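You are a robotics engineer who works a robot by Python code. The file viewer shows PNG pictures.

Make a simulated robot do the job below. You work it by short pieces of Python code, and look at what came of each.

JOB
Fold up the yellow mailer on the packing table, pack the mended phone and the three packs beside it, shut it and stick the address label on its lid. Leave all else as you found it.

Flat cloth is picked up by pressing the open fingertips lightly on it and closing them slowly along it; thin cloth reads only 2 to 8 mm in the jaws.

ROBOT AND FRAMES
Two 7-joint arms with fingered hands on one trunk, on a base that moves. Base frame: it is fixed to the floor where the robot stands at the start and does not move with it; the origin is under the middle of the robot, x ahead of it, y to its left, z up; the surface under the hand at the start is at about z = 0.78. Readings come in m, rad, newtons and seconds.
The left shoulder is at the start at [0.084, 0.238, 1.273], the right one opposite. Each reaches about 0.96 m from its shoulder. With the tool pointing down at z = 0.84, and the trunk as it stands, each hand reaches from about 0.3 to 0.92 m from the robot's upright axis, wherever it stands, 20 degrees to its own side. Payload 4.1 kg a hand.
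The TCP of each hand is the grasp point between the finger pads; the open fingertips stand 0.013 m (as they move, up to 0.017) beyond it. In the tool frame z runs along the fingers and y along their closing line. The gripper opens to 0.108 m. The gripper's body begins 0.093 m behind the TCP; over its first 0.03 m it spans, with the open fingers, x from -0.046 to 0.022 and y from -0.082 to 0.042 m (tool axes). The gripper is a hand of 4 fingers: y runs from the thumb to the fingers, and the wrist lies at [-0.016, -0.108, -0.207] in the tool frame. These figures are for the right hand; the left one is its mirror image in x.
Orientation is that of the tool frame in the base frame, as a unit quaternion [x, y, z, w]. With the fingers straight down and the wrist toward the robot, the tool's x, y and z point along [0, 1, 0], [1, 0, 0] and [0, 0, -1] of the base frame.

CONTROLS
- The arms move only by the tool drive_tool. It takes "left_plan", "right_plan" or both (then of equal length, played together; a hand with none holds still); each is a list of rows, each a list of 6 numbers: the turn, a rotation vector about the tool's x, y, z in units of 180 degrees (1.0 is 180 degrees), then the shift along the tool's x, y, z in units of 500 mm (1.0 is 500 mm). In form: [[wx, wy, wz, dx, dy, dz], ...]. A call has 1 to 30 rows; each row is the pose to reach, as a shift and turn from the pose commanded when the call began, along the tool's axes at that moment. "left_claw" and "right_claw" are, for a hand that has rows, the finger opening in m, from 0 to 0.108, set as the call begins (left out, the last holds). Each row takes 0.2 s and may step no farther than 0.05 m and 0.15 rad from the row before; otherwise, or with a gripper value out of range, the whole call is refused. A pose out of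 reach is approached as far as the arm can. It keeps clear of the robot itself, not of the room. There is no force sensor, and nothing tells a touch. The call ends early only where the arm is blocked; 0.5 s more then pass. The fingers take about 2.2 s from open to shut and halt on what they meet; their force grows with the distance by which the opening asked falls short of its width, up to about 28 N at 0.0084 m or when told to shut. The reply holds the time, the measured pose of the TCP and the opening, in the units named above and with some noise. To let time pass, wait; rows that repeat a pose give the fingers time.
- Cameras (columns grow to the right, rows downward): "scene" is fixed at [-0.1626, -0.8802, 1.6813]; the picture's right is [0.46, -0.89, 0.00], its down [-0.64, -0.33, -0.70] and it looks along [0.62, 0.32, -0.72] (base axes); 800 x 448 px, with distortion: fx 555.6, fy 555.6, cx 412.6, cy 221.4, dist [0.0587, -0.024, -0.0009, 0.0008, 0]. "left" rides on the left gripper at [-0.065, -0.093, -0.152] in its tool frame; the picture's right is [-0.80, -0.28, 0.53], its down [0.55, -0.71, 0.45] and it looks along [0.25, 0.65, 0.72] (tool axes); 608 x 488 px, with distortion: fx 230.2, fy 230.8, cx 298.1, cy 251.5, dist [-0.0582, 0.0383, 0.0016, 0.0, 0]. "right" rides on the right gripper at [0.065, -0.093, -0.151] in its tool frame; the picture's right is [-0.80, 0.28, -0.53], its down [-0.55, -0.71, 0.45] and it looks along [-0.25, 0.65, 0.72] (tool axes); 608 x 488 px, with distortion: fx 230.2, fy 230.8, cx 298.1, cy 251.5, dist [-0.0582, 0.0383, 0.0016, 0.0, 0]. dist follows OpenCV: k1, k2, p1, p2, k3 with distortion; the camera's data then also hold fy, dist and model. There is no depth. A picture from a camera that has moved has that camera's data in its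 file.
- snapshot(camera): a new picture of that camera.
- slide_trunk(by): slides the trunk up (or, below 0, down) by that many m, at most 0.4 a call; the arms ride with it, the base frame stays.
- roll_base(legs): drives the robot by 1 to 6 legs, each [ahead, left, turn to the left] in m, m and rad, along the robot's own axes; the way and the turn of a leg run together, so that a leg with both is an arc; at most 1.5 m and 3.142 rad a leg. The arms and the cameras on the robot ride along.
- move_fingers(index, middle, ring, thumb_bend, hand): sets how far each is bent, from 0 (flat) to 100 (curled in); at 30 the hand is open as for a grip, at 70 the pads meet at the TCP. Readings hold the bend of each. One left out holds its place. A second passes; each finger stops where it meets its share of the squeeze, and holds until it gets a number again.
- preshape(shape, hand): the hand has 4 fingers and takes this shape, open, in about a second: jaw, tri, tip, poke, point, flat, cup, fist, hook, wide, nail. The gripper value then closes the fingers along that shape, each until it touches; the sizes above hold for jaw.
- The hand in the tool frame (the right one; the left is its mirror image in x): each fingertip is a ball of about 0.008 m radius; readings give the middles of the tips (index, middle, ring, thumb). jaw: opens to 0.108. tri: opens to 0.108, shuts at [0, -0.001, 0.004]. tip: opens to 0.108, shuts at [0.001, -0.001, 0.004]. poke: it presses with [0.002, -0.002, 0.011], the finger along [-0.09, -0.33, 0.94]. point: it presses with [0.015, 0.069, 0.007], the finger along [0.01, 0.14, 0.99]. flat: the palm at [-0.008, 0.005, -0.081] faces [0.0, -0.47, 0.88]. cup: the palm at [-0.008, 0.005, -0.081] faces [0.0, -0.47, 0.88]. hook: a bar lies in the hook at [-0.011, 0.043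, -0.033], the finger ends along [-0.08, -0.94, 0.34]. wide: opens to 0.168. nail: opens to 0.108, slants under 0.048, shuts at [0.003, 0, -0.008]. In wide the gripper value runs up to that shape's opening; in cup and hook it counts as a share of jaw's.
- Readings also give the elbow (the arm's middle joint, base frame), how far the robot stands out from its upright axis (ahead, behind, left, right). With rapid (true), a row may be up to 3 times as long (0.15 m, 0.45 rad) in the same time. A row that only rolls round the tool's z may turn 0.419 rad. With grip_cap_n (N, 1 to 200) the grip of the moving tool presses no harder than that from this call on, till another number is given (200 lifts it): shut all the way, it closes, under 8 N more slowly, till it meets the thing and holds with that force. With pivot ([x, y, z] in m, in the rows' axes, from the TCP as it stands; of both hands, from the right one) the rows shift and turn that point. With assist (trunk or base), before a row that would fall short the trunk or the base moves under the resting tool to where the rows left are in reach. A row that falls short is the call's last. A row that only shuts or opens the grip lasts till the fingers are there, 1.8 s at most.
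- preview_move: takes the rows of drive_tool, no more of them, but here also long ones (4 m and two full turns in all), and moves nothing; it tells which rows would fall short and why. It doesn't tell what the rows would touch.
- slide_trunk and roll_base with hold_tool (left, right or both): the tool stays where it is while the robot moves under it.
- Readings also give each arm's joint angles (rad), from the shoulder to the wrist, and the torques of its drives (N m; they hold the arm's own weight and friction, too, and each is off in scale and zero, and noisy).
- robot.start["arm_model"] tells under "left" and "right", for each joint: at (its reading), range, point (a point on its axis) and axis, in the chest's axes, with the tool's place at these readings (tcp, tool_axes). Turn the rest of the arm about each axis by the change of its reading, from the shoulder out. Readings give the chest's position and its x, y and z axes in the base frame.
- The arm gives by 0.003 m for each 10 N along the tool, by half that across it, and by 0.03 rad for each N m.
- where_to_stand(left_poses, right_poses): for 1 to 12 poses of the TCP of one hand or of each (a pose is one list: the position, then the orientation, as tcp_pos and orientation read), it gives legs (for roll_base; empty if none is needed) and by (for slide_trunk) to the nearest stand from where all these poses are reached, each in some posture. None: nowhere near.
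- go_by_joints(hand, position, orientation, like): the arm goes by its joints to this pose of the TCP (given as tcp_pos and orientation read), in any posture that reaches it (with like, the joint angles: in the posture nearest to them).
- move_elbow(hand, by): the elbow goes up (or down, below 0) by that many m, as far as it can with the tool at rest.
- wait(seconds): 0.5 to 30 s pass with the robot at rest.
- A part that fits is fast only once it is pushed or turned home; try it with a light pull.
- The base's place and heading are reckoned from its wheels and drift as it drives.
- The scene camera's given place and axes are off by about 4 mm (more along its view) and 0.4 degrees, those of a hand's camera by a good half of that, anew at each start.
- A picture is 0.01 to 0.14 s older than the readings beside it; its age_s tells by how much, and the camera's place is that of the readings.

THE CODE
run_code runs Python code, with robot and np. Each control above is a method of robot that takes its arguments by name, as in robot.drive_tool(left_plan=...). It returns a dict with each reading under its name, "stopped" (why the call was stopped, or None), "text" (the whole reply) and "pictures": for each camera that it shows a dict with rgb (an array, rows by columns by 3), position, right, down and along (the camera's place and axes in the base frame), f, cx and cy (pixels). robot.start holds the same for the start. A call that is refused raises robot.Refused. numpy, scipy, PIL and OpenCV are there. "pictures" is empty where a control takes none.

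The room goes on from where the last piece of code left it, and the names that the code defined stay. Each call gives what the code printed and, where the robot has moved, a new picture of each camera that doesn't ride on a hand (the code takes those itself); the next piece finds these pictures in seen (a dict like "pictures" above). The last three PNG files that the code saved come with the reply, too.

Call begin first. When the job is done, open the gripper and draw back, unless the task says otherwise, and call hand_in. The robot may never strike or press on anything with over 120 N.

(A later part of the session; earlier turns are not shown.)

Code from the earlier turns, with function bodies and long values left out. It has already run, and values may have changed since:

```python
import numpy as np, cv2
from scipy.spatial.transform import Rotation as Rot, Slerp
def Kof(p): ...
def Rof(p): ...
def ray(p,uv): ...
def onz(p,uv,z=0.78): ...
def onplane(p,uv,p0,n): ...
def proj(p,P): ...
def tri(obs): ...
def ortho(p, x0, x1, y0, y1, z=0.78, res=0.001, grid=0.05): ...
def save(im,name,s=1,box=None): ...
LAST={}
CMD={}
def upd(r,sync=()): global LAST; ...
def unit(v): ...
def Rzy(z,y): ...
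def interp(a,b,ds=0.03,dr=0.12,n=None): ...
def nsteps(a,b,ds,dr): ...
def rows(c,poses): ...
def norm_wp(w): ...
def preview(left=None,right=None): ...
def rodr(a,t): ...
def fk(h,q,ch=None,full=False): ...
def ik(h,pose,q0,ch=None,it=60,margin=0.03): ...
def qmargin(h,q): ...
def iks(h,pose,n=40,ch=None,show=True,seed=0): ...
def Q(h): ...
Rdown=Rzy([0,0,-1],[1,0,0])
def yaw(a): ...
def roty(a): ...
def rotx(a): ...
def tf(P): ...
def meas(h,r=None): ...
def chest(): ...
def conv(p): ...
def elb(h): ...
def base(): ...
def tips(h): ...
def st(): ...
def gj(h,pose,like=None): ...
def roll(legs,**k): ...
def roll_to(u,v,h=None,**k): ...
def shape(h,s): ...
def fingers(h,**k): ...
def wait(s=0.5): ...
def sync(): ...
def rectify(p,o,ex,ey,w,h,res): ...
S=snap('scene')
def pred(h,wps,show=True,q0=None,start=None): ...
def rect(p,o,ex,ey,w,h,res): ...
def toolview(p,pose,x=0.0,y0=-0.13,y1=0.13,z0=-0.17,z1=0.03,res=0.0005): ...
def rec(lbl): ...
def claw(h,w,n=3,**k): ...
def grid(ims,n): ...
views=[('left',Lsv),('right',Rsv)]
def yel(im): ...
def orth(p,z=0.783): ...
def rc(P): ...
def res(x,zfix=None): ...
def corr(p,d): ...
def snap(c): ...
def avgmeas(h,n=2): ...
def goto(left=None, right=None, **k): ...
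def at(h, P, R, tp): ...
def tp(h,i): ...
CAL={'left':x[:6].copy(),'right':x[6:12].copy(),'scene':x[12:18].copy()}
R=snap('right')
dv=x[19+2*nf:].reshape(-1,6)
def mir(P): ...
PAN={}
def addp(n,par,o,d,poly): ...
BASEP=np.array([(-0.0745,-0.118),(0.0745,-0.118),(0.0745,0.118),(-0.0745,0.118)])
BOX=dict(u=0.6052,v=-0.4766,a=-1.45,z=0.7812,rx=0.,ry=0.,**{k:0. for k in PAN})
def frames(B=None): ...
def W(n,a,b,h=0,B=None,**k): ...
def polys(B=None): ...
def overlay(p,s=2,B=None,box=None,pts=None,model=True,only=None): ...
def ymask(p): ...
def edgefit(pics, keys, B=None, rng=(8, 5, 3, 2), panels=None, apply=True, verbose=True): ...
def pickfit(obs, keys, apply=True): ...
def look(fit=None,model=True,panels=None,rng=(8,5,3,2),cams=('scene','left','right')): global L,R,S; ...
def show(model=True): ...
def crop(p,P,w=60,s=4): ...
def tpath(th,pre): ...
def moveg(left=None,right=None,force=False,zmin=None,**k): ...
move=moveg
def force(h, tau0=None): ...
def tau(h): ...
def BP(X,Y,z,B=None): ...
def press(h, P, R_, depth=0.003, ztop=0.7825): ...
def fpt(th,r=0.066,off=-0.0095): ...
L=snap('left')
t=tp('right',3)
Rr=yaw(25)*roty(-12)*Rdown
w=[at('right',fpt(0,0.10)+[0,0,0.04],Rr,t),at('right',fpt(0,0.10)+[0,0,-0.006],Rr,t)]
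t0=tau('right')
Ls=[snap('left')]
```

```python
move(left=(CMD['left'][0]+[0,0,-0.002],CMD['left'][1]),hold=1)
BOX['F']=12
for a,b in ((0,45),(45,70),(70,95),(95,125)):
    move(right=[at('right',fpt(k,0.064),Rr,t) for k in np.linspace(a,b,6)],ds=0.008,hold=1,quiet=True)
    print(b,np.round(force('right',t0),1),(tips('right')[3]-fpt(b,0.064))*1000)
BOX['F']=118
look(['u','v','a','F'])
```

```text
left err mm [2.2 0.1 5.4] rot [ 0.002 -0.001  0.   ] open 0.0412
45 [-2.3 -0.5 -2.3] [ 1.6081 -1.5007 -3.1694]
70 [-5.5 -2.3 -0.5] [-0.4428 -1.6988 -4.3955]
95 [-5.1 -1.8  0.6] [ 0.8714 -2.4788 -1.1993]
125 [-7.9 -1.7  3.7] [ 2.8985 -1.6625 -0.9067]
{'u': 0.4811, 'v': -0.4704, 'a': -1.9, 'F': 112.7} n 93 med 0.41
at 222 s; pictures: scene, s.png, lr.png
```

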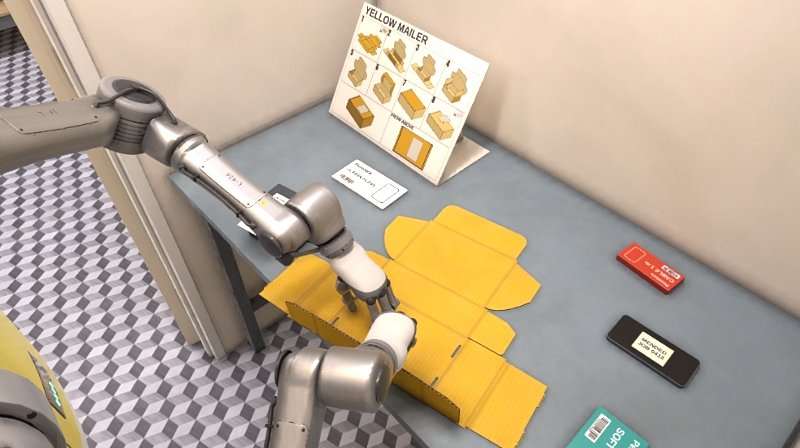

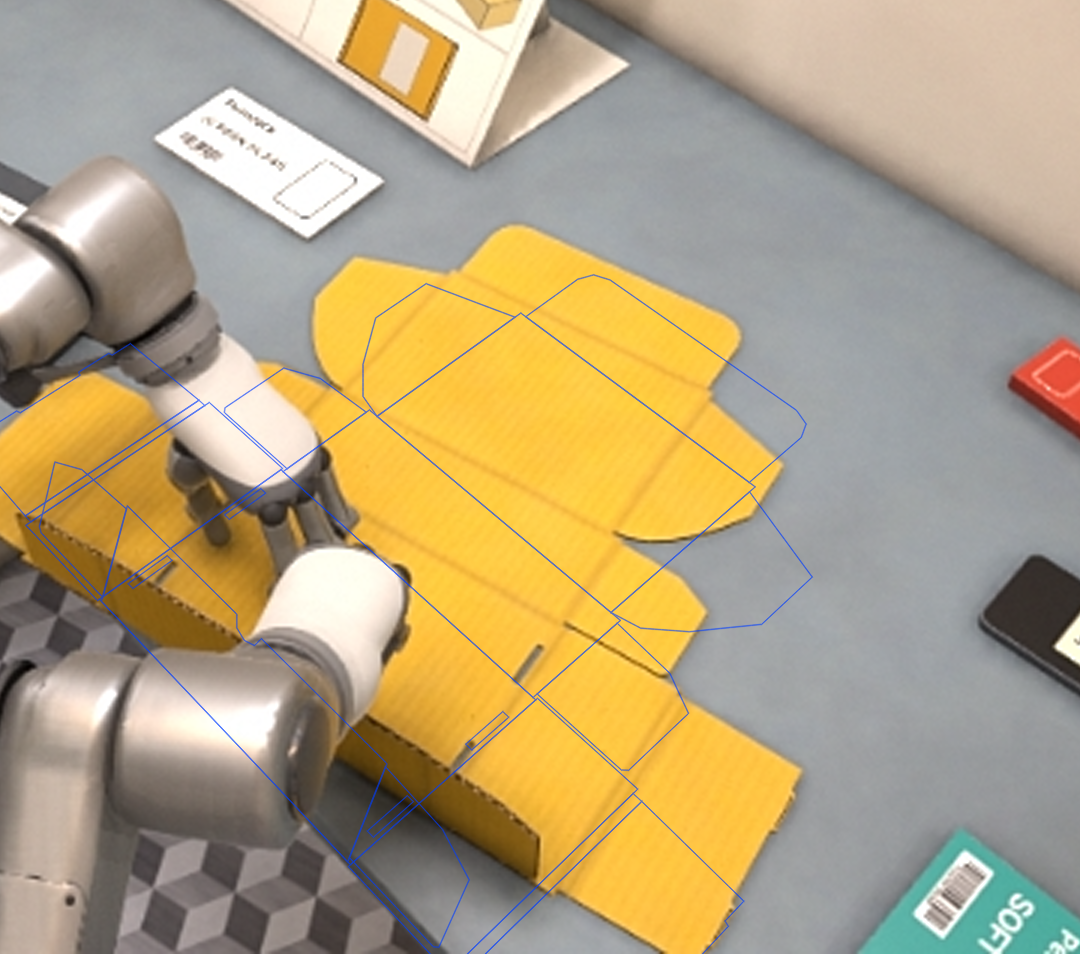

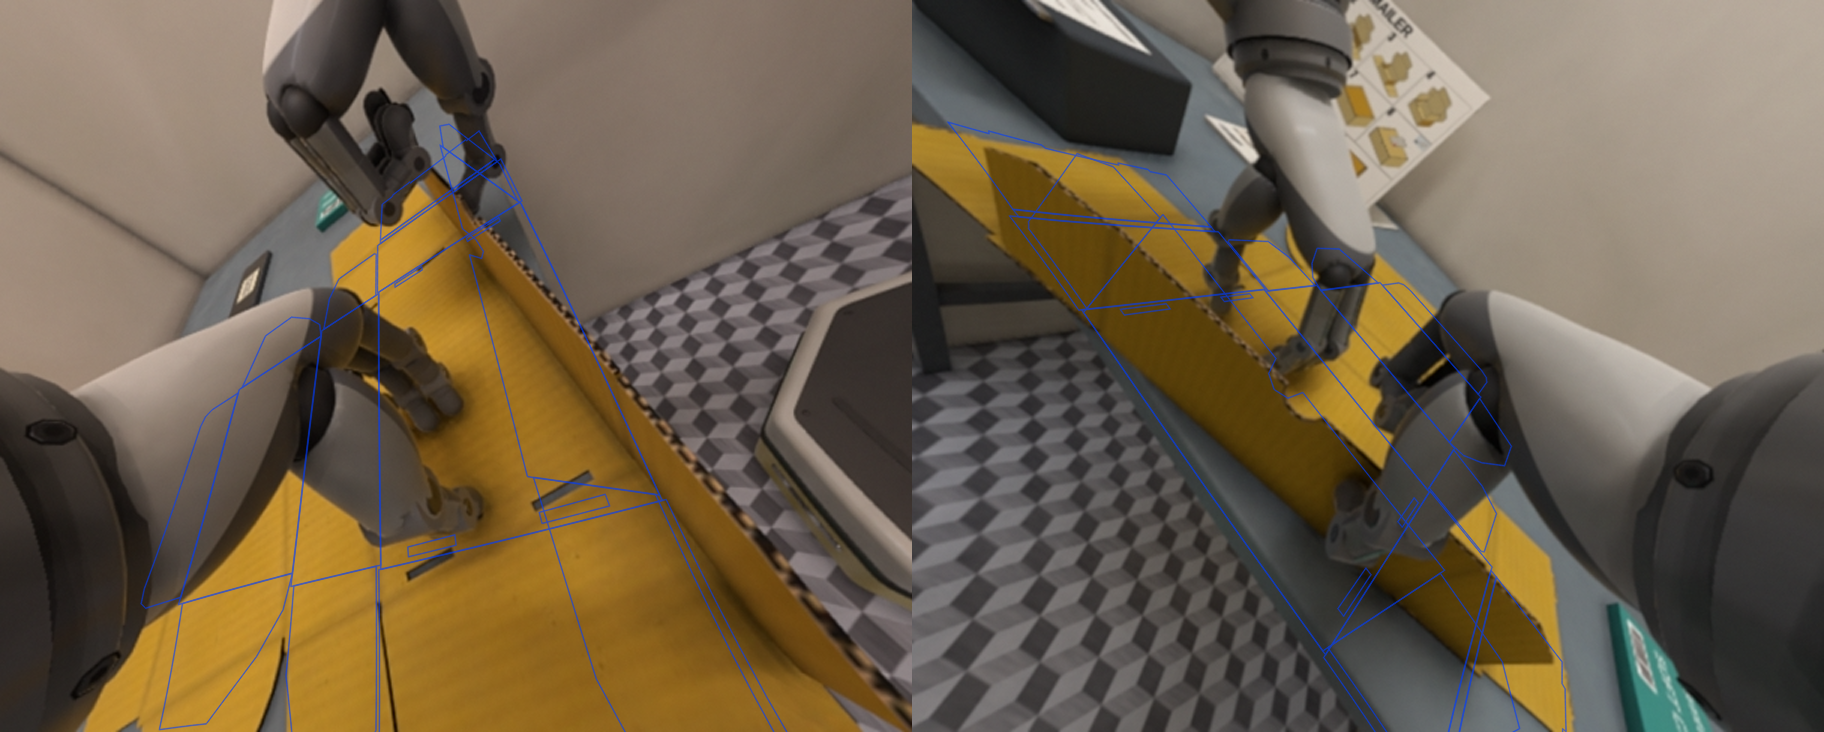

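```python
BOX.update(u=0.505,v=-0.462,a=14,F=85)
edgefit([S,L,R],['u','v','a'],rng=(20,12,8,5,3,2),panels=['base','lid','T','DL','DR','SR','IR','BR'])
edgefit([S,L,R],['u','v','a','F'],rng=(8,5,3,2))
save(np.hstack([overlay(L,1.5),overlay(R,1.5)]),'lr0')
P=tips('right')[3]
move(right=[(CMD['right'][0]+[-0.03,-0.005,0.0],Rr),(CMD['right'][0]+[-0.065,-0.015,0.02],Rr),(CMD['right'][0]+[-0.05,-0.06,0.09],Rr)],ds=0.01)
BOX['F']=55
look(['F'],rng=(20,12,6,3,2),panels=['F','FL','FR'])
```

```text
{'u': 0.5055, 'v': -0.4692, 'a': 11.0} n 374 med 0.32
{'u': 0.5054, 'v': -0.469, 'a': 10.9, 'F': 87.3} n 606 med 0.35
right err mm [2.3 0.5 0.1] rot [-0.001 -0.003  0.001] open 0.044
{'F': 54.7} n 106 med 0.33
at 226 s; pictures: scene, lr0.png, s.png, lr.png
```

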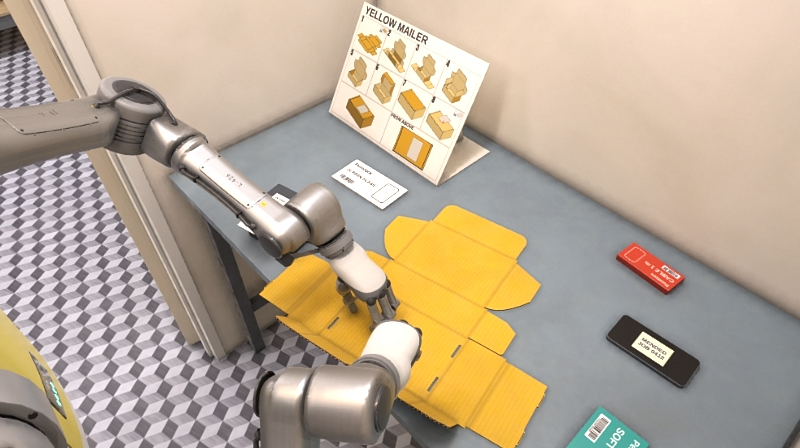

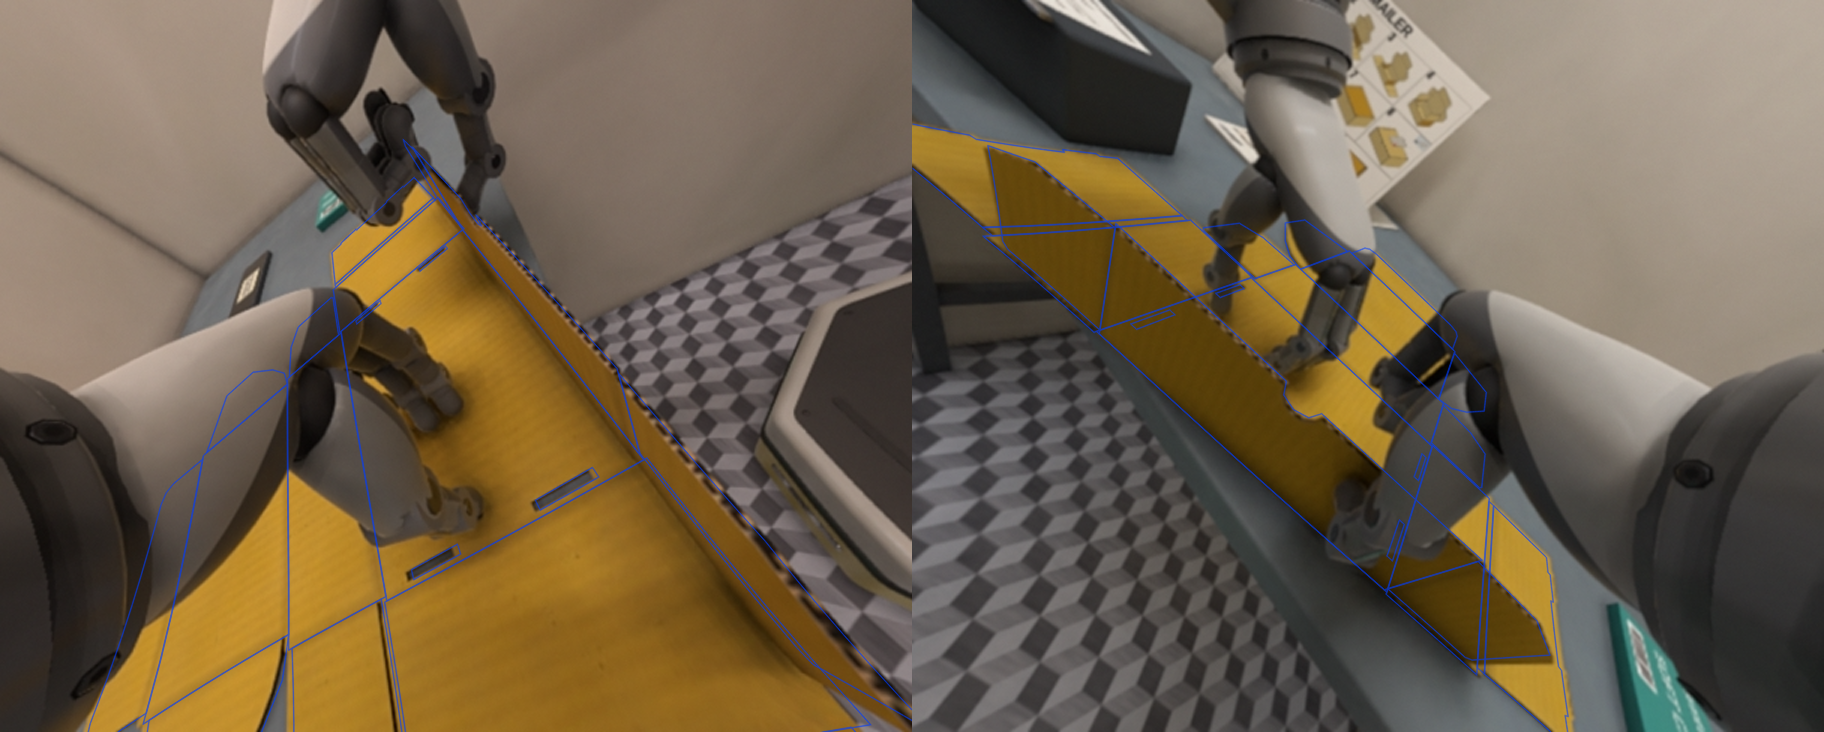

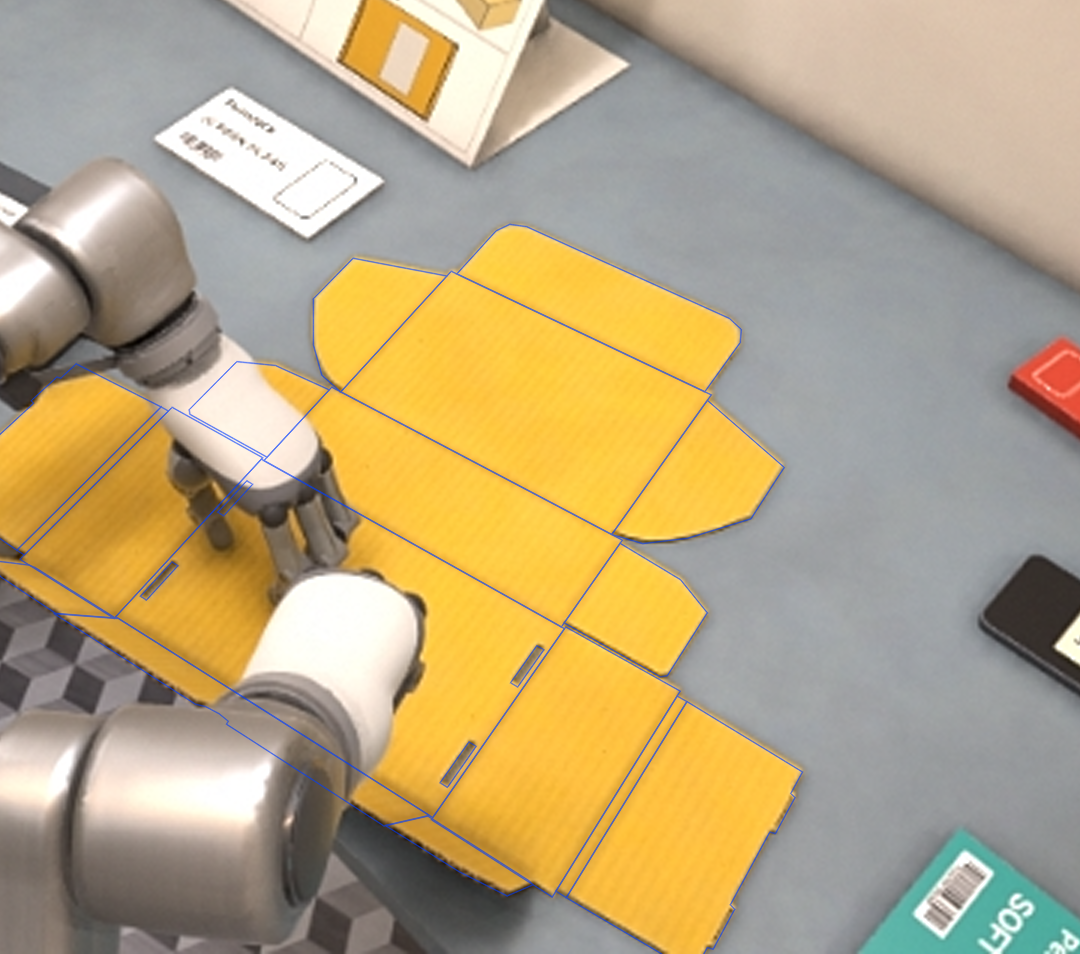

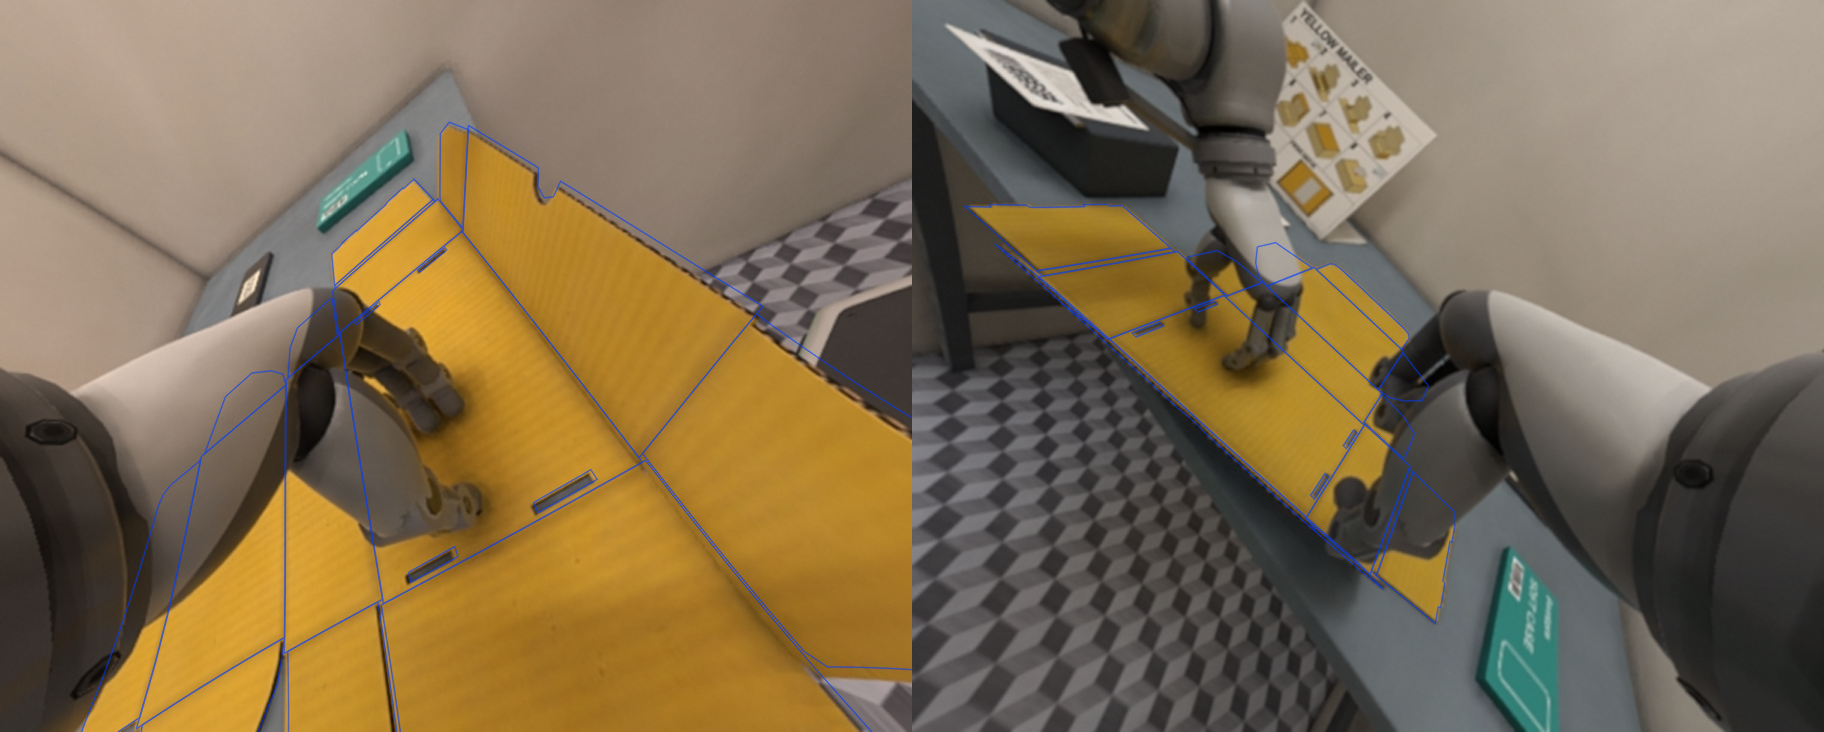

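```python
lib9=r'''
def chain3(o,tip,l,ratio,sign):
    # planar 3-link chain from o to tip; bends toward sign*y
    v=tip-o; D=np.linalg.norm(v); e1=v/D
    best=None
    for b in np.linspace(0,1.9,39):
        an=np.array([0,b,b*(1+ratio)]); P=np.cumsum(np.c_[np.cos(an),np.sin(an)]*np.array(l)[:,None],0)
        d=np.linalg.norm(P[-1])
        if best is None or abs(d-D)<best[0]: best=(abs(d-D),P*D/d)
    P=best[1]; a=np.arctan2(P[-1,1],P[-1,0]); Rm=np.array([[np.cos(a),np.sin(a)],[-np.sin(a),np.cos(a)]]); P=P@Rm.T
    e2=unit(np.cross([1,0,0],e1))*sign
    return [o]+[o+p[0]*e1+p[1]*e2 for p in P]
def handspheres(h,T=None):
    T=np.array(LAST[h+'_fingertips'] if T is None else T,float).copy(); m=np.array([1 if h=='right' else -1,1,1]); T=T*m
    Sp=[]
    def cap(a,b,r0,r1,n,name):
        for f in np.linspace(0,1,n): Sp.append((np.array(a)*(1-f)+np.array(b)*f,r0*(1-f)+r1*f,name))
    K=[np.array(k) for k in ((0.010,0.034,-0.091),(-0.012,0.036,-0.092),(-0.035,0.031,-0.089))]
    for i,nm in enumerate(('index','middle','ring')):
        J=chain3(K[i],T[i],(0.053,0.029,0.016),0.6,1)
        cap(J[0],J[1],0.011,0.010,6,nm+'P'); cap(J[1],J[2],0.010,0.009,4,nm+'M'); cap(J[2],J[3],0.009,0.008,3,nm+'D')
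        cap(K[i]+[0,-0.008,-0.006],np.array([-0.016+(K[i][0]+0.012)*0.6,-0.045,-0.135]),0.015,0.022,6,'palm')
    J=chain3(np.array([0.002,-0.026,-0.111]),T[3],(0.057,0.038,0.024),0.9,-1)
    cap(J[0],J[1],0.018,0.013,5,'thumbP'); cap(J[1],J[2],0.012,0.011,5,'thumbM'); cap(J[2],J[3],0.010,0.008,4,'thumbD')
    cap([-0.016,-0.068,-0.155],[-0.016,-0.108,-0.207],0.040,0.05,4,'wrist')
    cap([0.068,-0.10,-0.16],[0.015,-0.075,-0.16],0.022,0.010,5,'cam')
    return np.array([s[0] for s in Sp])*m,np.array([s[1] for s in Sp]),[s[2] for s in Sp]
def armspheres(h,q):
    _,_,pts,axs=fk(h,q,full=True); C=[];r=[];n=[]
    for f in np.linspace(-0.09,0.09,5): C.append(pts[5]+axs[5]*f); r.append(0.048); n.append('j6')
    for f in np.linspace(0,1,7): C.append(pts[3]*(1-f)+pts[5]*f); r.append(0.08 if f<0.1 else 0.068); n.append('fore')
    return np.array(C),np.array(r),n
def polydist(C,R_,t,poly):
    Lc=(C-t)@R_; x=Lc[:,:2]; d=np.full(len(C),9.); ins=np.zeros(len(C),bool)
    for i in range(len(poly)):
        a=poly[i]; b=poly[(i+1)%len(poly)]; ab=b-a
        f=np.clip(((x-a)@ab)/(ab@ab),0,1); d=np.minimum(d,np.linalg.norm(x-a-f[:,None]*ab,axis=1))
        if a[1]!=b[1]: ins^=((a[1]>x[:,1])!=(b[1]>x[:,1]))&(x[:,0]<a[0]+(x[:,1]-a[1])*ab[0]/ab[1])
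    return np.hypot(np.where(ins,0,d),Lc[:,2])
def boxdist(C,c,hs,a=0):
    Lc=yaw(-a).apply(C-np.array(c)); q=np.abs(Lc)-np.array(hs)
    return np.linalg.norm(np.maximum(q,0),axis=1)+np.minimum(q.max(1),0)
OBJ={'table':((0.757,-0.40,0.765),(0.342,0.66,0.015),-1.6),'disp':((0.525,-0.10,0.82),(0.085,0.07,0.04),8),'card':((0.97,-0.03,0.91),(0.10,0.215,0.14),-1.6),
     'wallR':((0.4,-1.16,1.2),(0.9,0.1,1.2),-1.6),'wallL':((0.75,0.345,1.2),(0.44,0.1,1.2),-1.6),'wallB':((1.2,-0.4,1.2),(0.1,0.8,1.2),-1.6),
     'case':((0.575,-0.86,0.788),(0.087,0.048,0.008),-1),'phone':((0.82,-0.82,0.785),(0.037,0.076,0.005),0),'cable':((0.985,-0.715,0.792),(0.028,0.062,0.012),-5),'glass':((0.765,-0.115,0.782),(0.046,0.088,0.002),2)}
def world_spheres(h,pose,q=None,T=None):
    C,r,n=handspheres(h,T); C=pose[0]+pose[1].apply(C)
    if q is not None:
        C2,r2,n2=armspheres(h,q); C=np.r_[C,C2]; r=np.r_[r,r2]; n=n+n2
    return C,r,n
def clear(h,pose,B=None,q0=None,T=None,other='cur',lim=0.012,skip=(),show=True,tag=''):
    q,e=ik(h,pose,Q(h) if q0 is None else q0)
    C,r,n=world_spheres(h,pose,q,T); out=[]
    Fr=frames(B)
    for k,(R_,t_) in Fr.items():
        if k in skip: continue
        d=polydist(C,R_,t_,BASEP if k=='base' else PAN[k][3])-r-0.001; i=d.argmin(); out.append((d[i],k,n[i]))
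    for k,o in OBJ.items():
        if k in skip: continue
        d=boxdist(C,*o)-r; i=d.argmin(); out.append((d[i],k,n[i]))
    oh='left' if h=='right' else 'right'
    if other is not None:
        if isinstance(other,str): C2,r2,n2=world_spheres(oh,CMD[oh],Q(oh))
        else: C2,r2,n2=world_spheres(oh,other[0],other[1],other[2] if len(other)>2 else None)
        D=np.linalg.norm(C[:,None]-C2[None],axis=2)-r[:,None]-r2[None]; i,j=np.unravel_index(D.argmin(),D.shape); out.append((D[i,j],'other:'+n2[j],n[i]))
    out.sort()
    if show: print(tag,h,'ik %.3f marg %.2f'%(e,qmargin(h,q).min()),'elb',np.round(fk(h,q,full=True)[2][3],2),'|',', '.join('%s-%s %.0f'%(b,c,a*1000) for a,b,c in out if a<lim or (b.startswith('other') and a<0.04)))
    return q,out
def rodR(h,d,up=(0,0,1),roll=0,T=None):
    # tool orientation whose index finger points along d; roll 0: back of the hand toward 'up'
    T=np.array(LAST[h+'_fingertips'] if T is None else T); m=1 if h=='right' else -1
    a=unit(T[0]-np.array([0.010*m,0.034,-0.091])); b=np.array([0,1,-1.]); b=unit(b-a*(a@b))
    d=unit(d); u=np.array(up,float); u=unit(u-d*(u@d)); u=Rot.from_rotvec(d*np.radians(roll)).apply(u)
    return Rot.from_matrix(np.c_[d,u,np.cross(d,u)]@np.c_[a,b,np.cross(a,b)].T)
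def dirv(az,el): 
    az,el=np.radians([az,el]); return np.array([np.cos(az)*np.cos(el),np.sin(az)*np.cos(el),-np.sin(el)])
def BP(X,Y,z,B=None): 
    P=W('base',X,Y,B=B); P[2]=z; return P
def draw_hand(im,p,h,s):
    C,r,n=world_spheres(h,meas(h),Q(h)); uv=proj(p,C); dz=(C-p['position'])@p['along']
    for u,rr,z in zip(uv,r,dz):
        if z>0.03 and abs(u).max()<2000: cv2.circle(im,(int(u[0]*s),int(u[1]*s)),int(rr*p['f']/z*s),(0,255,0),1)
    return im
'''
open('lib9.py','w').write(lib9); exec(lib9)
move(right=([0.52,-0.66,0.93],yaw(60)*Rdown),quiet=True)
shape('right','point'); fingers('right',index=8,middle=100,ring=100,thumb_bend=100); wait(1)
print(LAST['right_bend'],LAST['right_fingertips'])
move(left=(CMD['left'][0]+[0,0.03,0.12],yaw(-60)*Rdown),quiet=True)
S=snap('scene');L=snap('left')
im=overlay(S,2,model=False); draw_hand(im,S,'left',2); draw_hand(im,S,'right',2); save(im,'s')
im=overlay(L,2,model=False); draw_hand(im,L,'right',2); save(im,'l'); st()
```

```text
[7.0, 100.0, 100.0, 100.0] [[0.0123, 0.0956, -0.0156], [-0.0111, -0.0068, -0.0611], [-0.0273, -0.0097, -0.0679], [0.0117, 0.0389, -0.0373]]
left [ 0.4946 -0.3695  0.9096] z [ 0. -0. -1.] y [ 0.5  -0.87  0.  ] open 0.04 q [ 0.96  0.85 -1.29  2.1   0.82 -0.88  0.52] elb [0.32 0.05 1.15]
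right [ 0.5246 -0.6581  0.9276] z [-0.  0. -1.] y [0.5  0.86 0.  ] open 0.0446 q [ 0.42  0.7  -0.26  1.99  1.14 -1.46 -0.35] elb [ 0.18 -0.87  1.01]
base [-0.063 -0.405 -1.21 ] chestz 1.2654 t 234.8
at 235 s; pictures: scene, s.png, l.png
```

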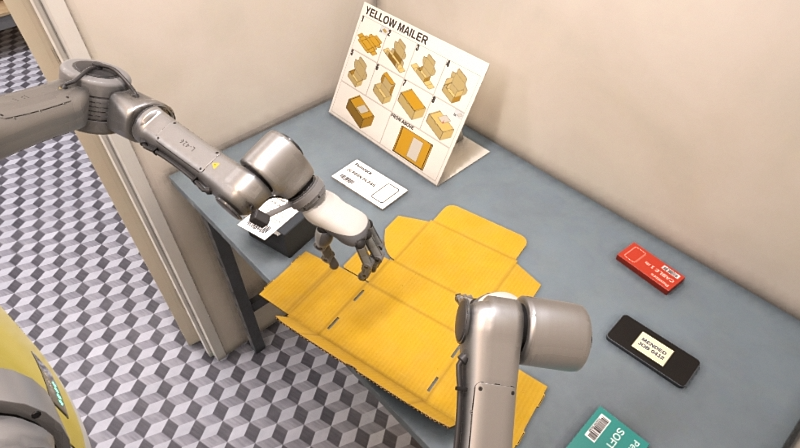

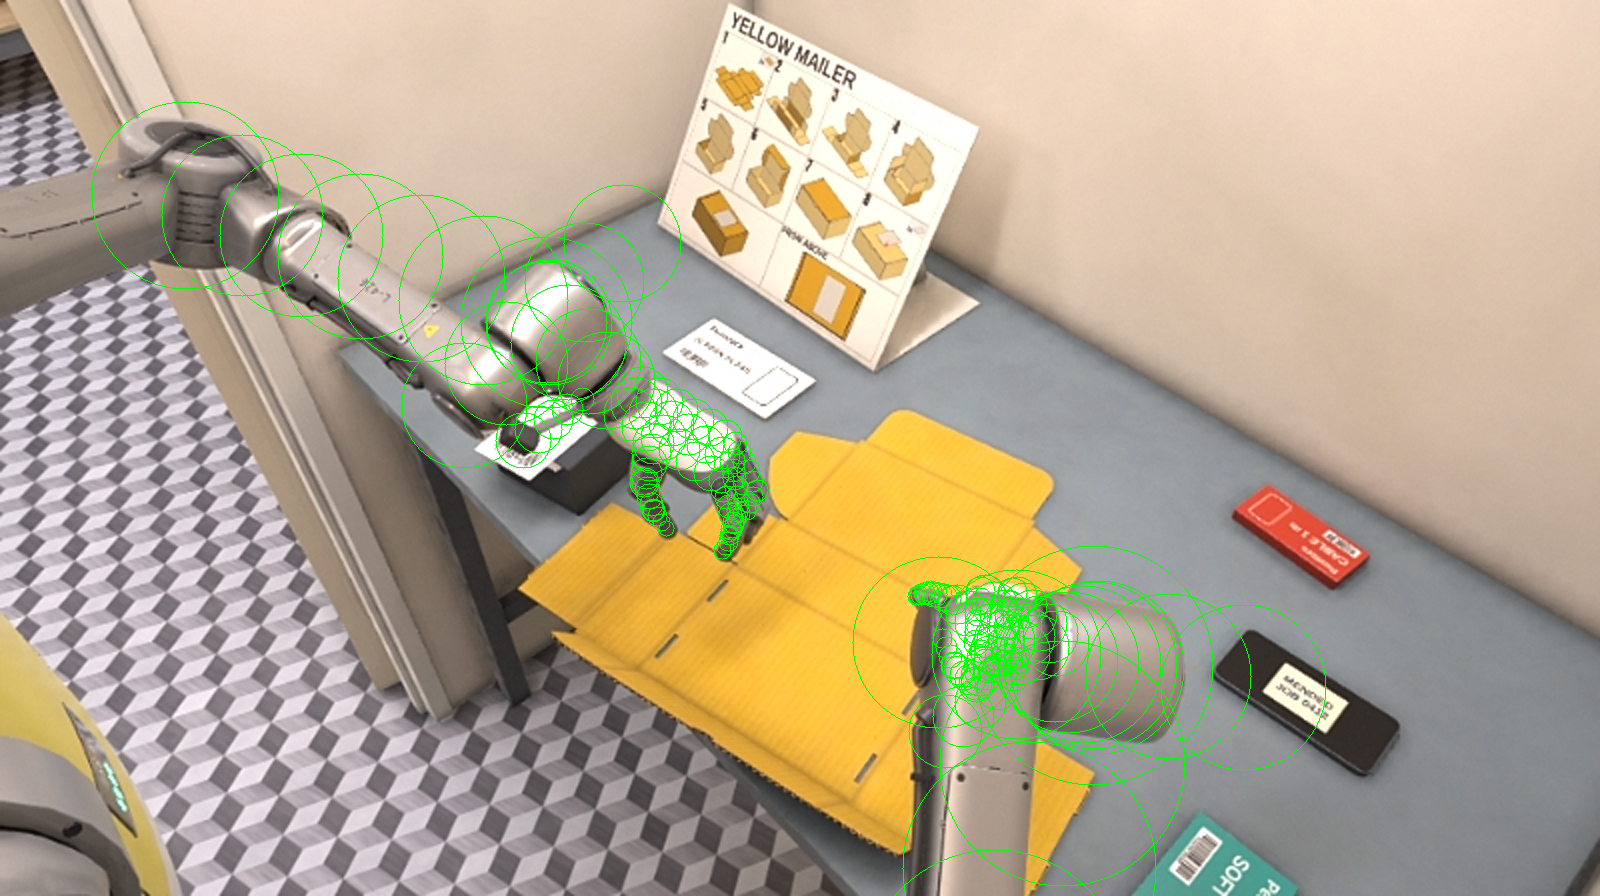

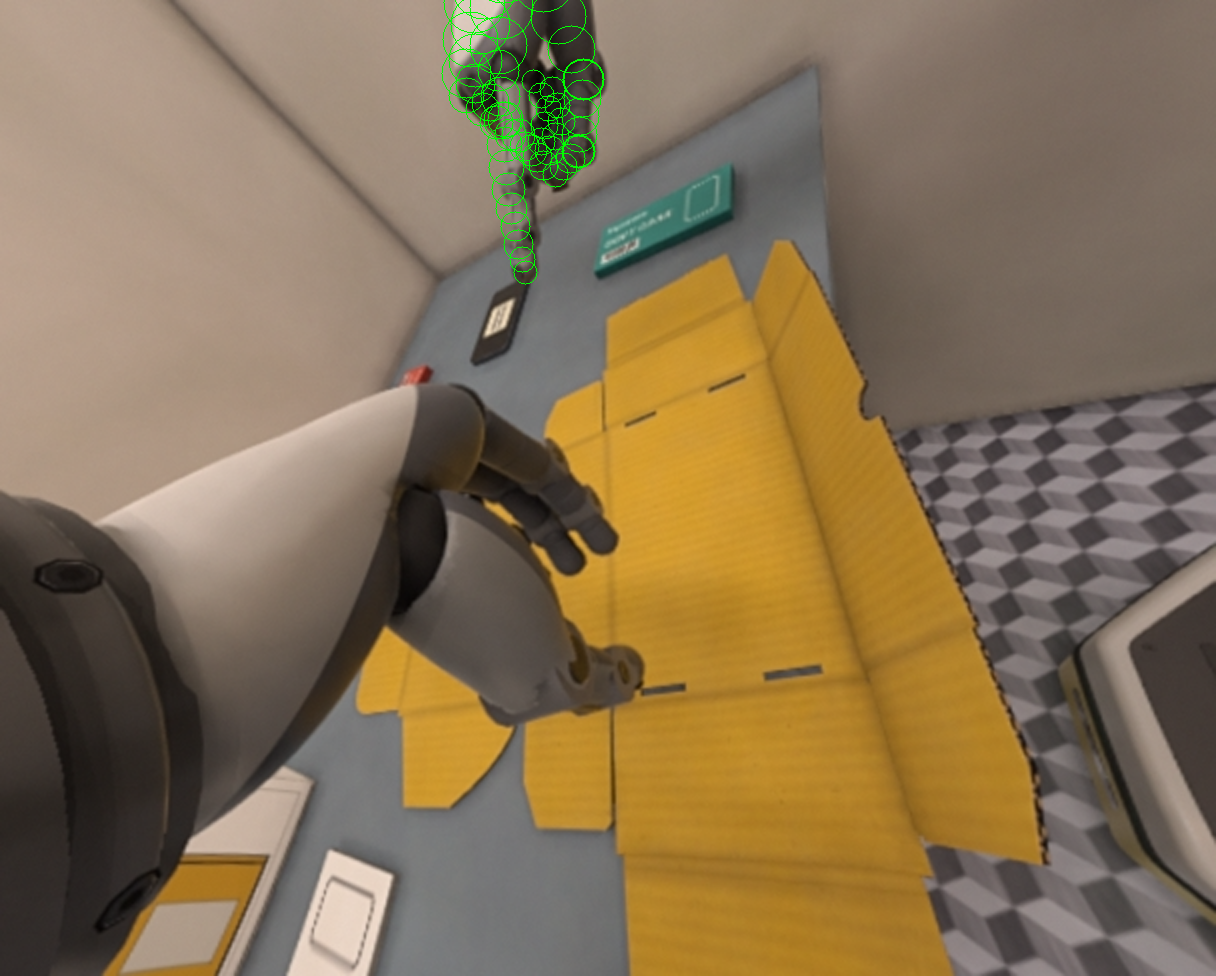

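```python
for h in ('left','right'):
    _,_,pts,axs=fk(h,Q(h),full=True); print(h,pts[5],axs[5],proj(S,[pts[5],pts[5]+0.06*axs[5]])*2)
shape('left','point'); fingers('left',index=8,middle=100,ring=100,thumb_bend=100); wait(1)
print(LAST['left_fingertips'])
look(['u','v','a','F'])
```

```text
left [ 0.4525 -0.2655  1.1158] [-0.949  -0.0893 -0.3024] [[546.2199 322.3444]
 [492.611  377.426 ]]
right [ 0.4818 -0.7582  1.1374] [ 0.6756 -0.708  -0.2055] [[1093.2292  665.2193]
 [1194.0183  679.9407]]
[[-0.0111, 0.0954, -0.0155], [0.0109, -0.0072, -0.0616], [0.0256, -0.0112, -0.0679], [-0.0119, 0.0379, -0.0362]]
{'u': 0.5069, 'v': -0.4698, 'a': 10.9, 'F': 55.0} n 788 med 0.34
at 238 s; pictures: scene, s.png, lr.png
```

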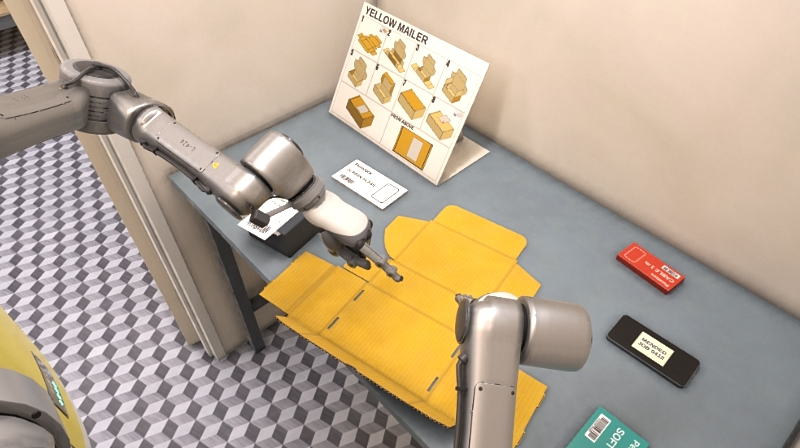

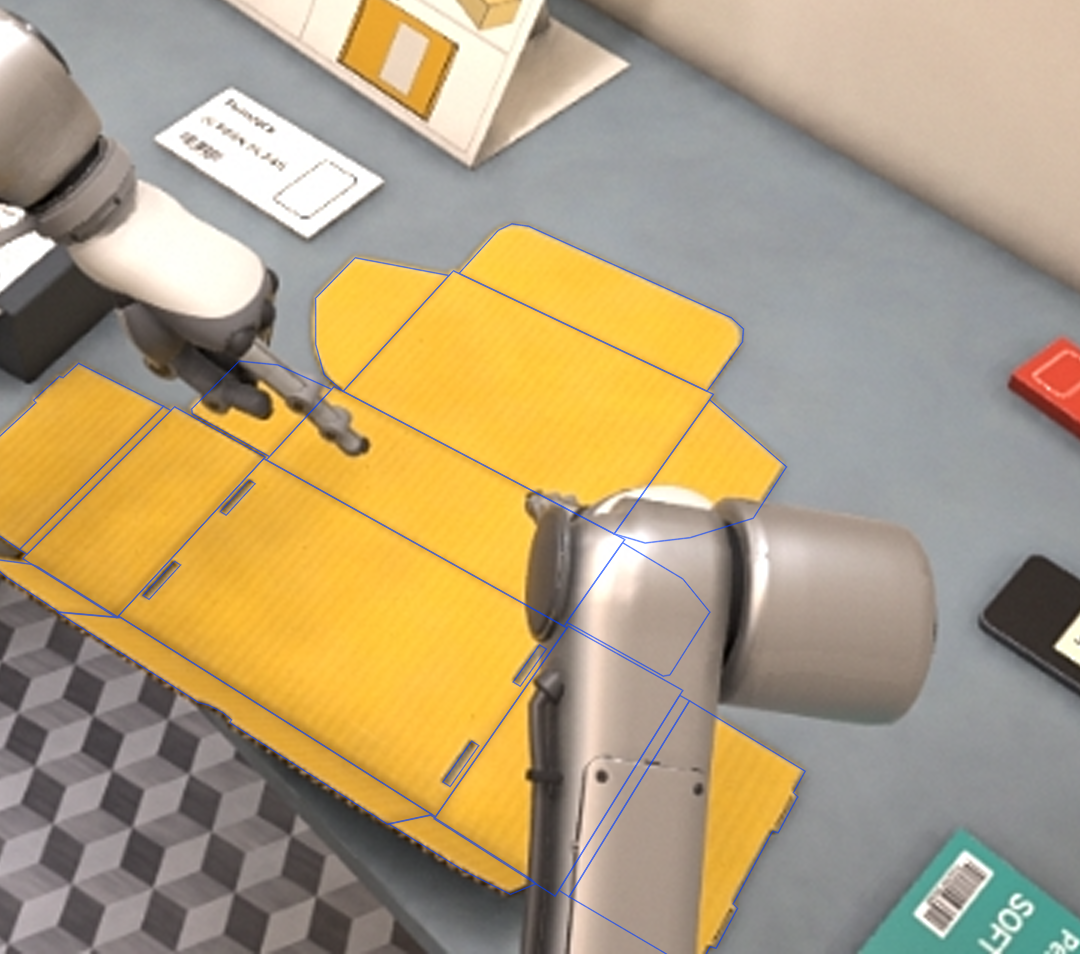

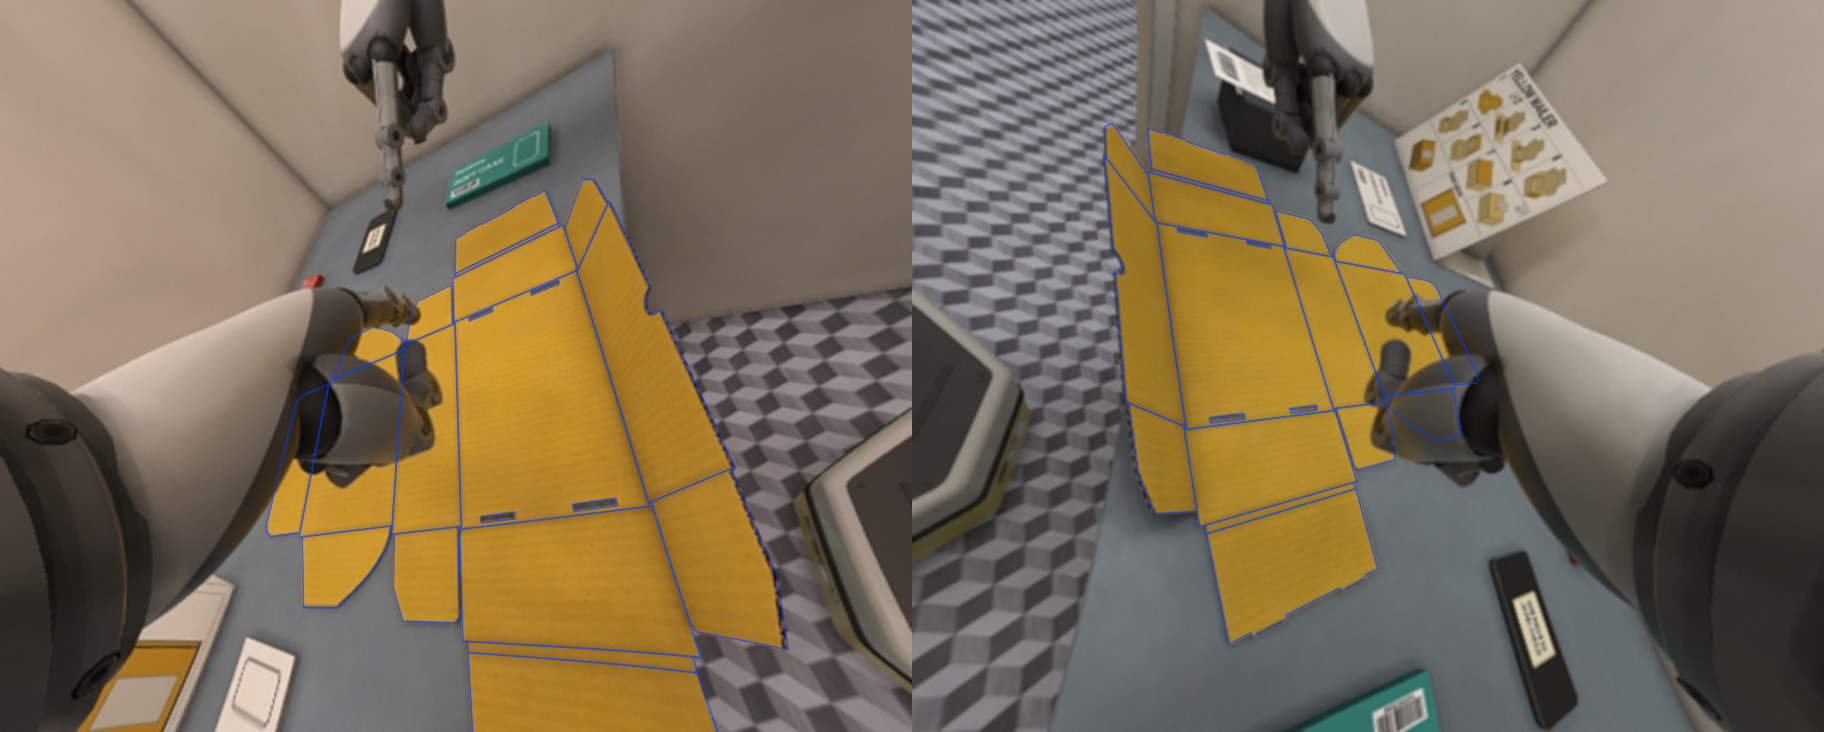

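```python
lib10=r'''
def armspheres(h,q):
    _,_,pts,axs=fk(h,q,full=True); C=[];r=[];n=[]; a=axs[5]*(1 if h=='left' else -1)
    for f in np.linspace(-0.015,0.06,4): C.append(pts[5]+a*f); r.append(0.052); n.append('j6')
    for f in np.linspace(0,1,7): C.append(pts[4]*(1-f)+(pts[5]+a*0.058)*f); r.append(0.055 if f<0.1 else 0.043); n.append('fore')
    C.append(pts[3]); r.append(0.08); n.append('elbow')
    return np.array(C),np.array(r),n
def Bx(**k):
    B=dict(BOX); B.update(k); return B
def tilted(phi,**k):
    # blank tipped about its front crease
    B=Bx(**k); c=W('base',-0.0745,0); B['ry']=-phi
    c2=W('base',-0.0745,0,B=B); B['u']+=c[0]-c2[0]; B['v']+=c[1]-c2[1]; B['z']+=c[2]-c2[2]; return B
def rod(h,P,az,el,roll=0,i=0,T=None):
    T=np.array(LAST[h+'_fingertips'] if T is None else T)
    return at(h,P,rodR(h,dirv(az,el),roll=roll,T=T),T[i])
'''
open('lib10.py','w').write(lib10); exec(lib10)
move(left=([0.60,-0.22,0.95],yaw(-60)*Rdown),quiet=True)
shape('left','flat'); wait(1); print(LAST['left_fingertips'])
a=BOX['a']
Bt=tilted(18,F=43,B=-7,lid=-2)
for az,el in ((-65,25),(-75,25),(-55,25)):
    lp=rod('left',BP(0.215,0.125,0.803),az,el); clear('left',lp,Bt,lim=0.03,other=None,tag=str((az,el)))
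for az,el in ((45,25),(35,20)):
    rp=rod('right',W('F',0.078,0.04,B=Bt)+dirv(az,el)*0.012+[0,0,0.009],az,el); clear('right',rp,Bt,lim=0.03,other=None,tag=str((az,el)))
Bf=Bx(B=122,lid=16)
for az,el in ((45,35),(55,35),(45,45),(65,30)):
    rp=rod('right',BP(-0.025,0.04,0.7905),az,el); clear('right',rp,Bf,lim=0.03,other=None,tag=str((az,el)))
for az,el in ((-80,20),(-80,10)):
    lp=rod('left',W('lid',0.066,0.115,-0.0095,B=Bf),az,el); clear('left',lp,Bf,lim=0.03,other=None,tag=str((az,el)))
```

```text
[[-0.013, 0.1036, -0.0255], [0.0122, 0.1144, -0.0209], [0.0351, 0.1058, -0.026], [-0.0145, 0.0541, -0.0296]]
(-65, 25) left ik 0.000 marg 0.81 elb [0.31 0.01 1.07] | disp-wrist -20, table-thumbM 2, DL-indexP 5
(-75, 25) left ik 0.000 marg 0.48 elb [ 0.35 -0.07  1.08] | disp-cam -16, table-thumbM 2, DL-indexP 6
(-55, 25) left ik 0.000 marg 0.98 elb [0.3  0.04 1.09] | disp-wrist -27, table-thumbM 2, DL-indexP 5, IL-cam 30
(45, 25) right ik 0.000 marg 0.31 elb [-0.13 -0.79  0.94] | F-indexD -2, FR-ringP 29
(35, 20) right ik 0.000 marg 0.34 elb [-0.16 -0.76  0.94] | F-indexD -0
(45, 35) right ik 0.000 marg 0.50 elb [-0.01 -0.74  0.89] | F-thumbD -9, table-thumbM -4, base-ringP -0, FR-palm 23
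(55, 35) right ik 0.000 marg 0.54 elb [ 0.03 -0.77  0.9 ] | F-thumbP -13, table-thumbM -4, base-thumbM -1, FR-palm 4
(45, 45) right ik 0.000 marg 0.45 elb [ 0.03 -0.75  0.9 ] | F-thumbP -12, base-indexD 0, table-indexD 2, T-j6 21
(65, 30) right ik 0.000 marg 0.65 elb [ 0.06 -0.79  0.91] | FR-wrist -18, F-thumbP -16, table-thumbM -12, base-thumbM -10
(-80, 20) left ik 0.000 marg 0.59 elb [0.24 0.13 1.14] | DL-thumbD -6, lid-indexD 3
(-80, 10) left ik 0.000 marg 0.72 elb [0.2  0.11 1.06] | DL-thumbD 0, lid-indexD 3, disp-j6 9
at 242 s; pictures: scene
```

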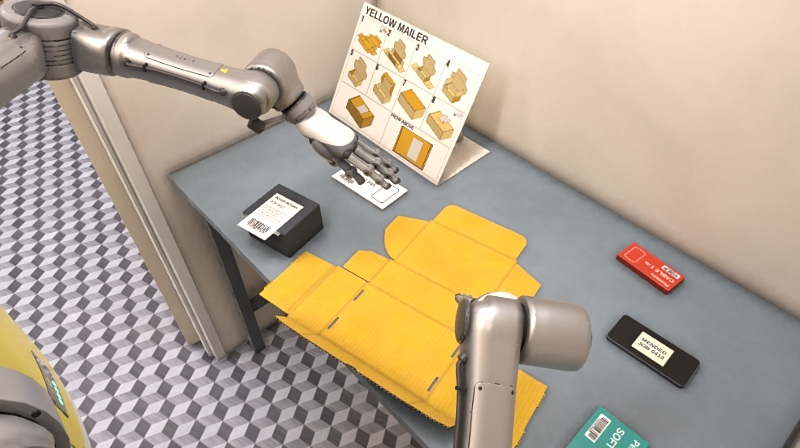

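```python
def vcam(i): return corr(views[i][1],CAL[views[i][0]]+dv[i])
S=snap('scene'); L=snap('left')
def zoom(p,box,s):
    im=cv2.resize(p['rgb'][box[1]:box[3],box[0]:box[2]],None,fx=s,fy=s,interpolation=cv2.INTER_CUBIC)
    st_=10 if s>=5 else 20
    for u in range((box[0]//st_+1)*st_,box[2],st_):
        c=int((u-box[0]+0.5)*s); cv2.line(im,(c,0),(c,8),(255,0,0)); cv2.putText(im,str(u),(c-12,20),0,0.38,(255,0,0),1)
    for v in range((box[1]//st_+1)*st_,box[3],st_):
        c=int((v-box[1]+0.5)*s); cv2.line(im,(0,c),(8,c),(255,0,0)); cv2.putText(im,str(v),(10,c+4),0,0.38,(255,0,0),1)
    return im
save(zoom(S,(225,170,335,270),8),'a'); save(zoom(vcam(1),(45,0,205,120),6),'b'); save(zoom(vcam(6),(250,330,440,488),5),'c')
```

```text
at 242 s; pictures: a.png, b.png, c.png
```

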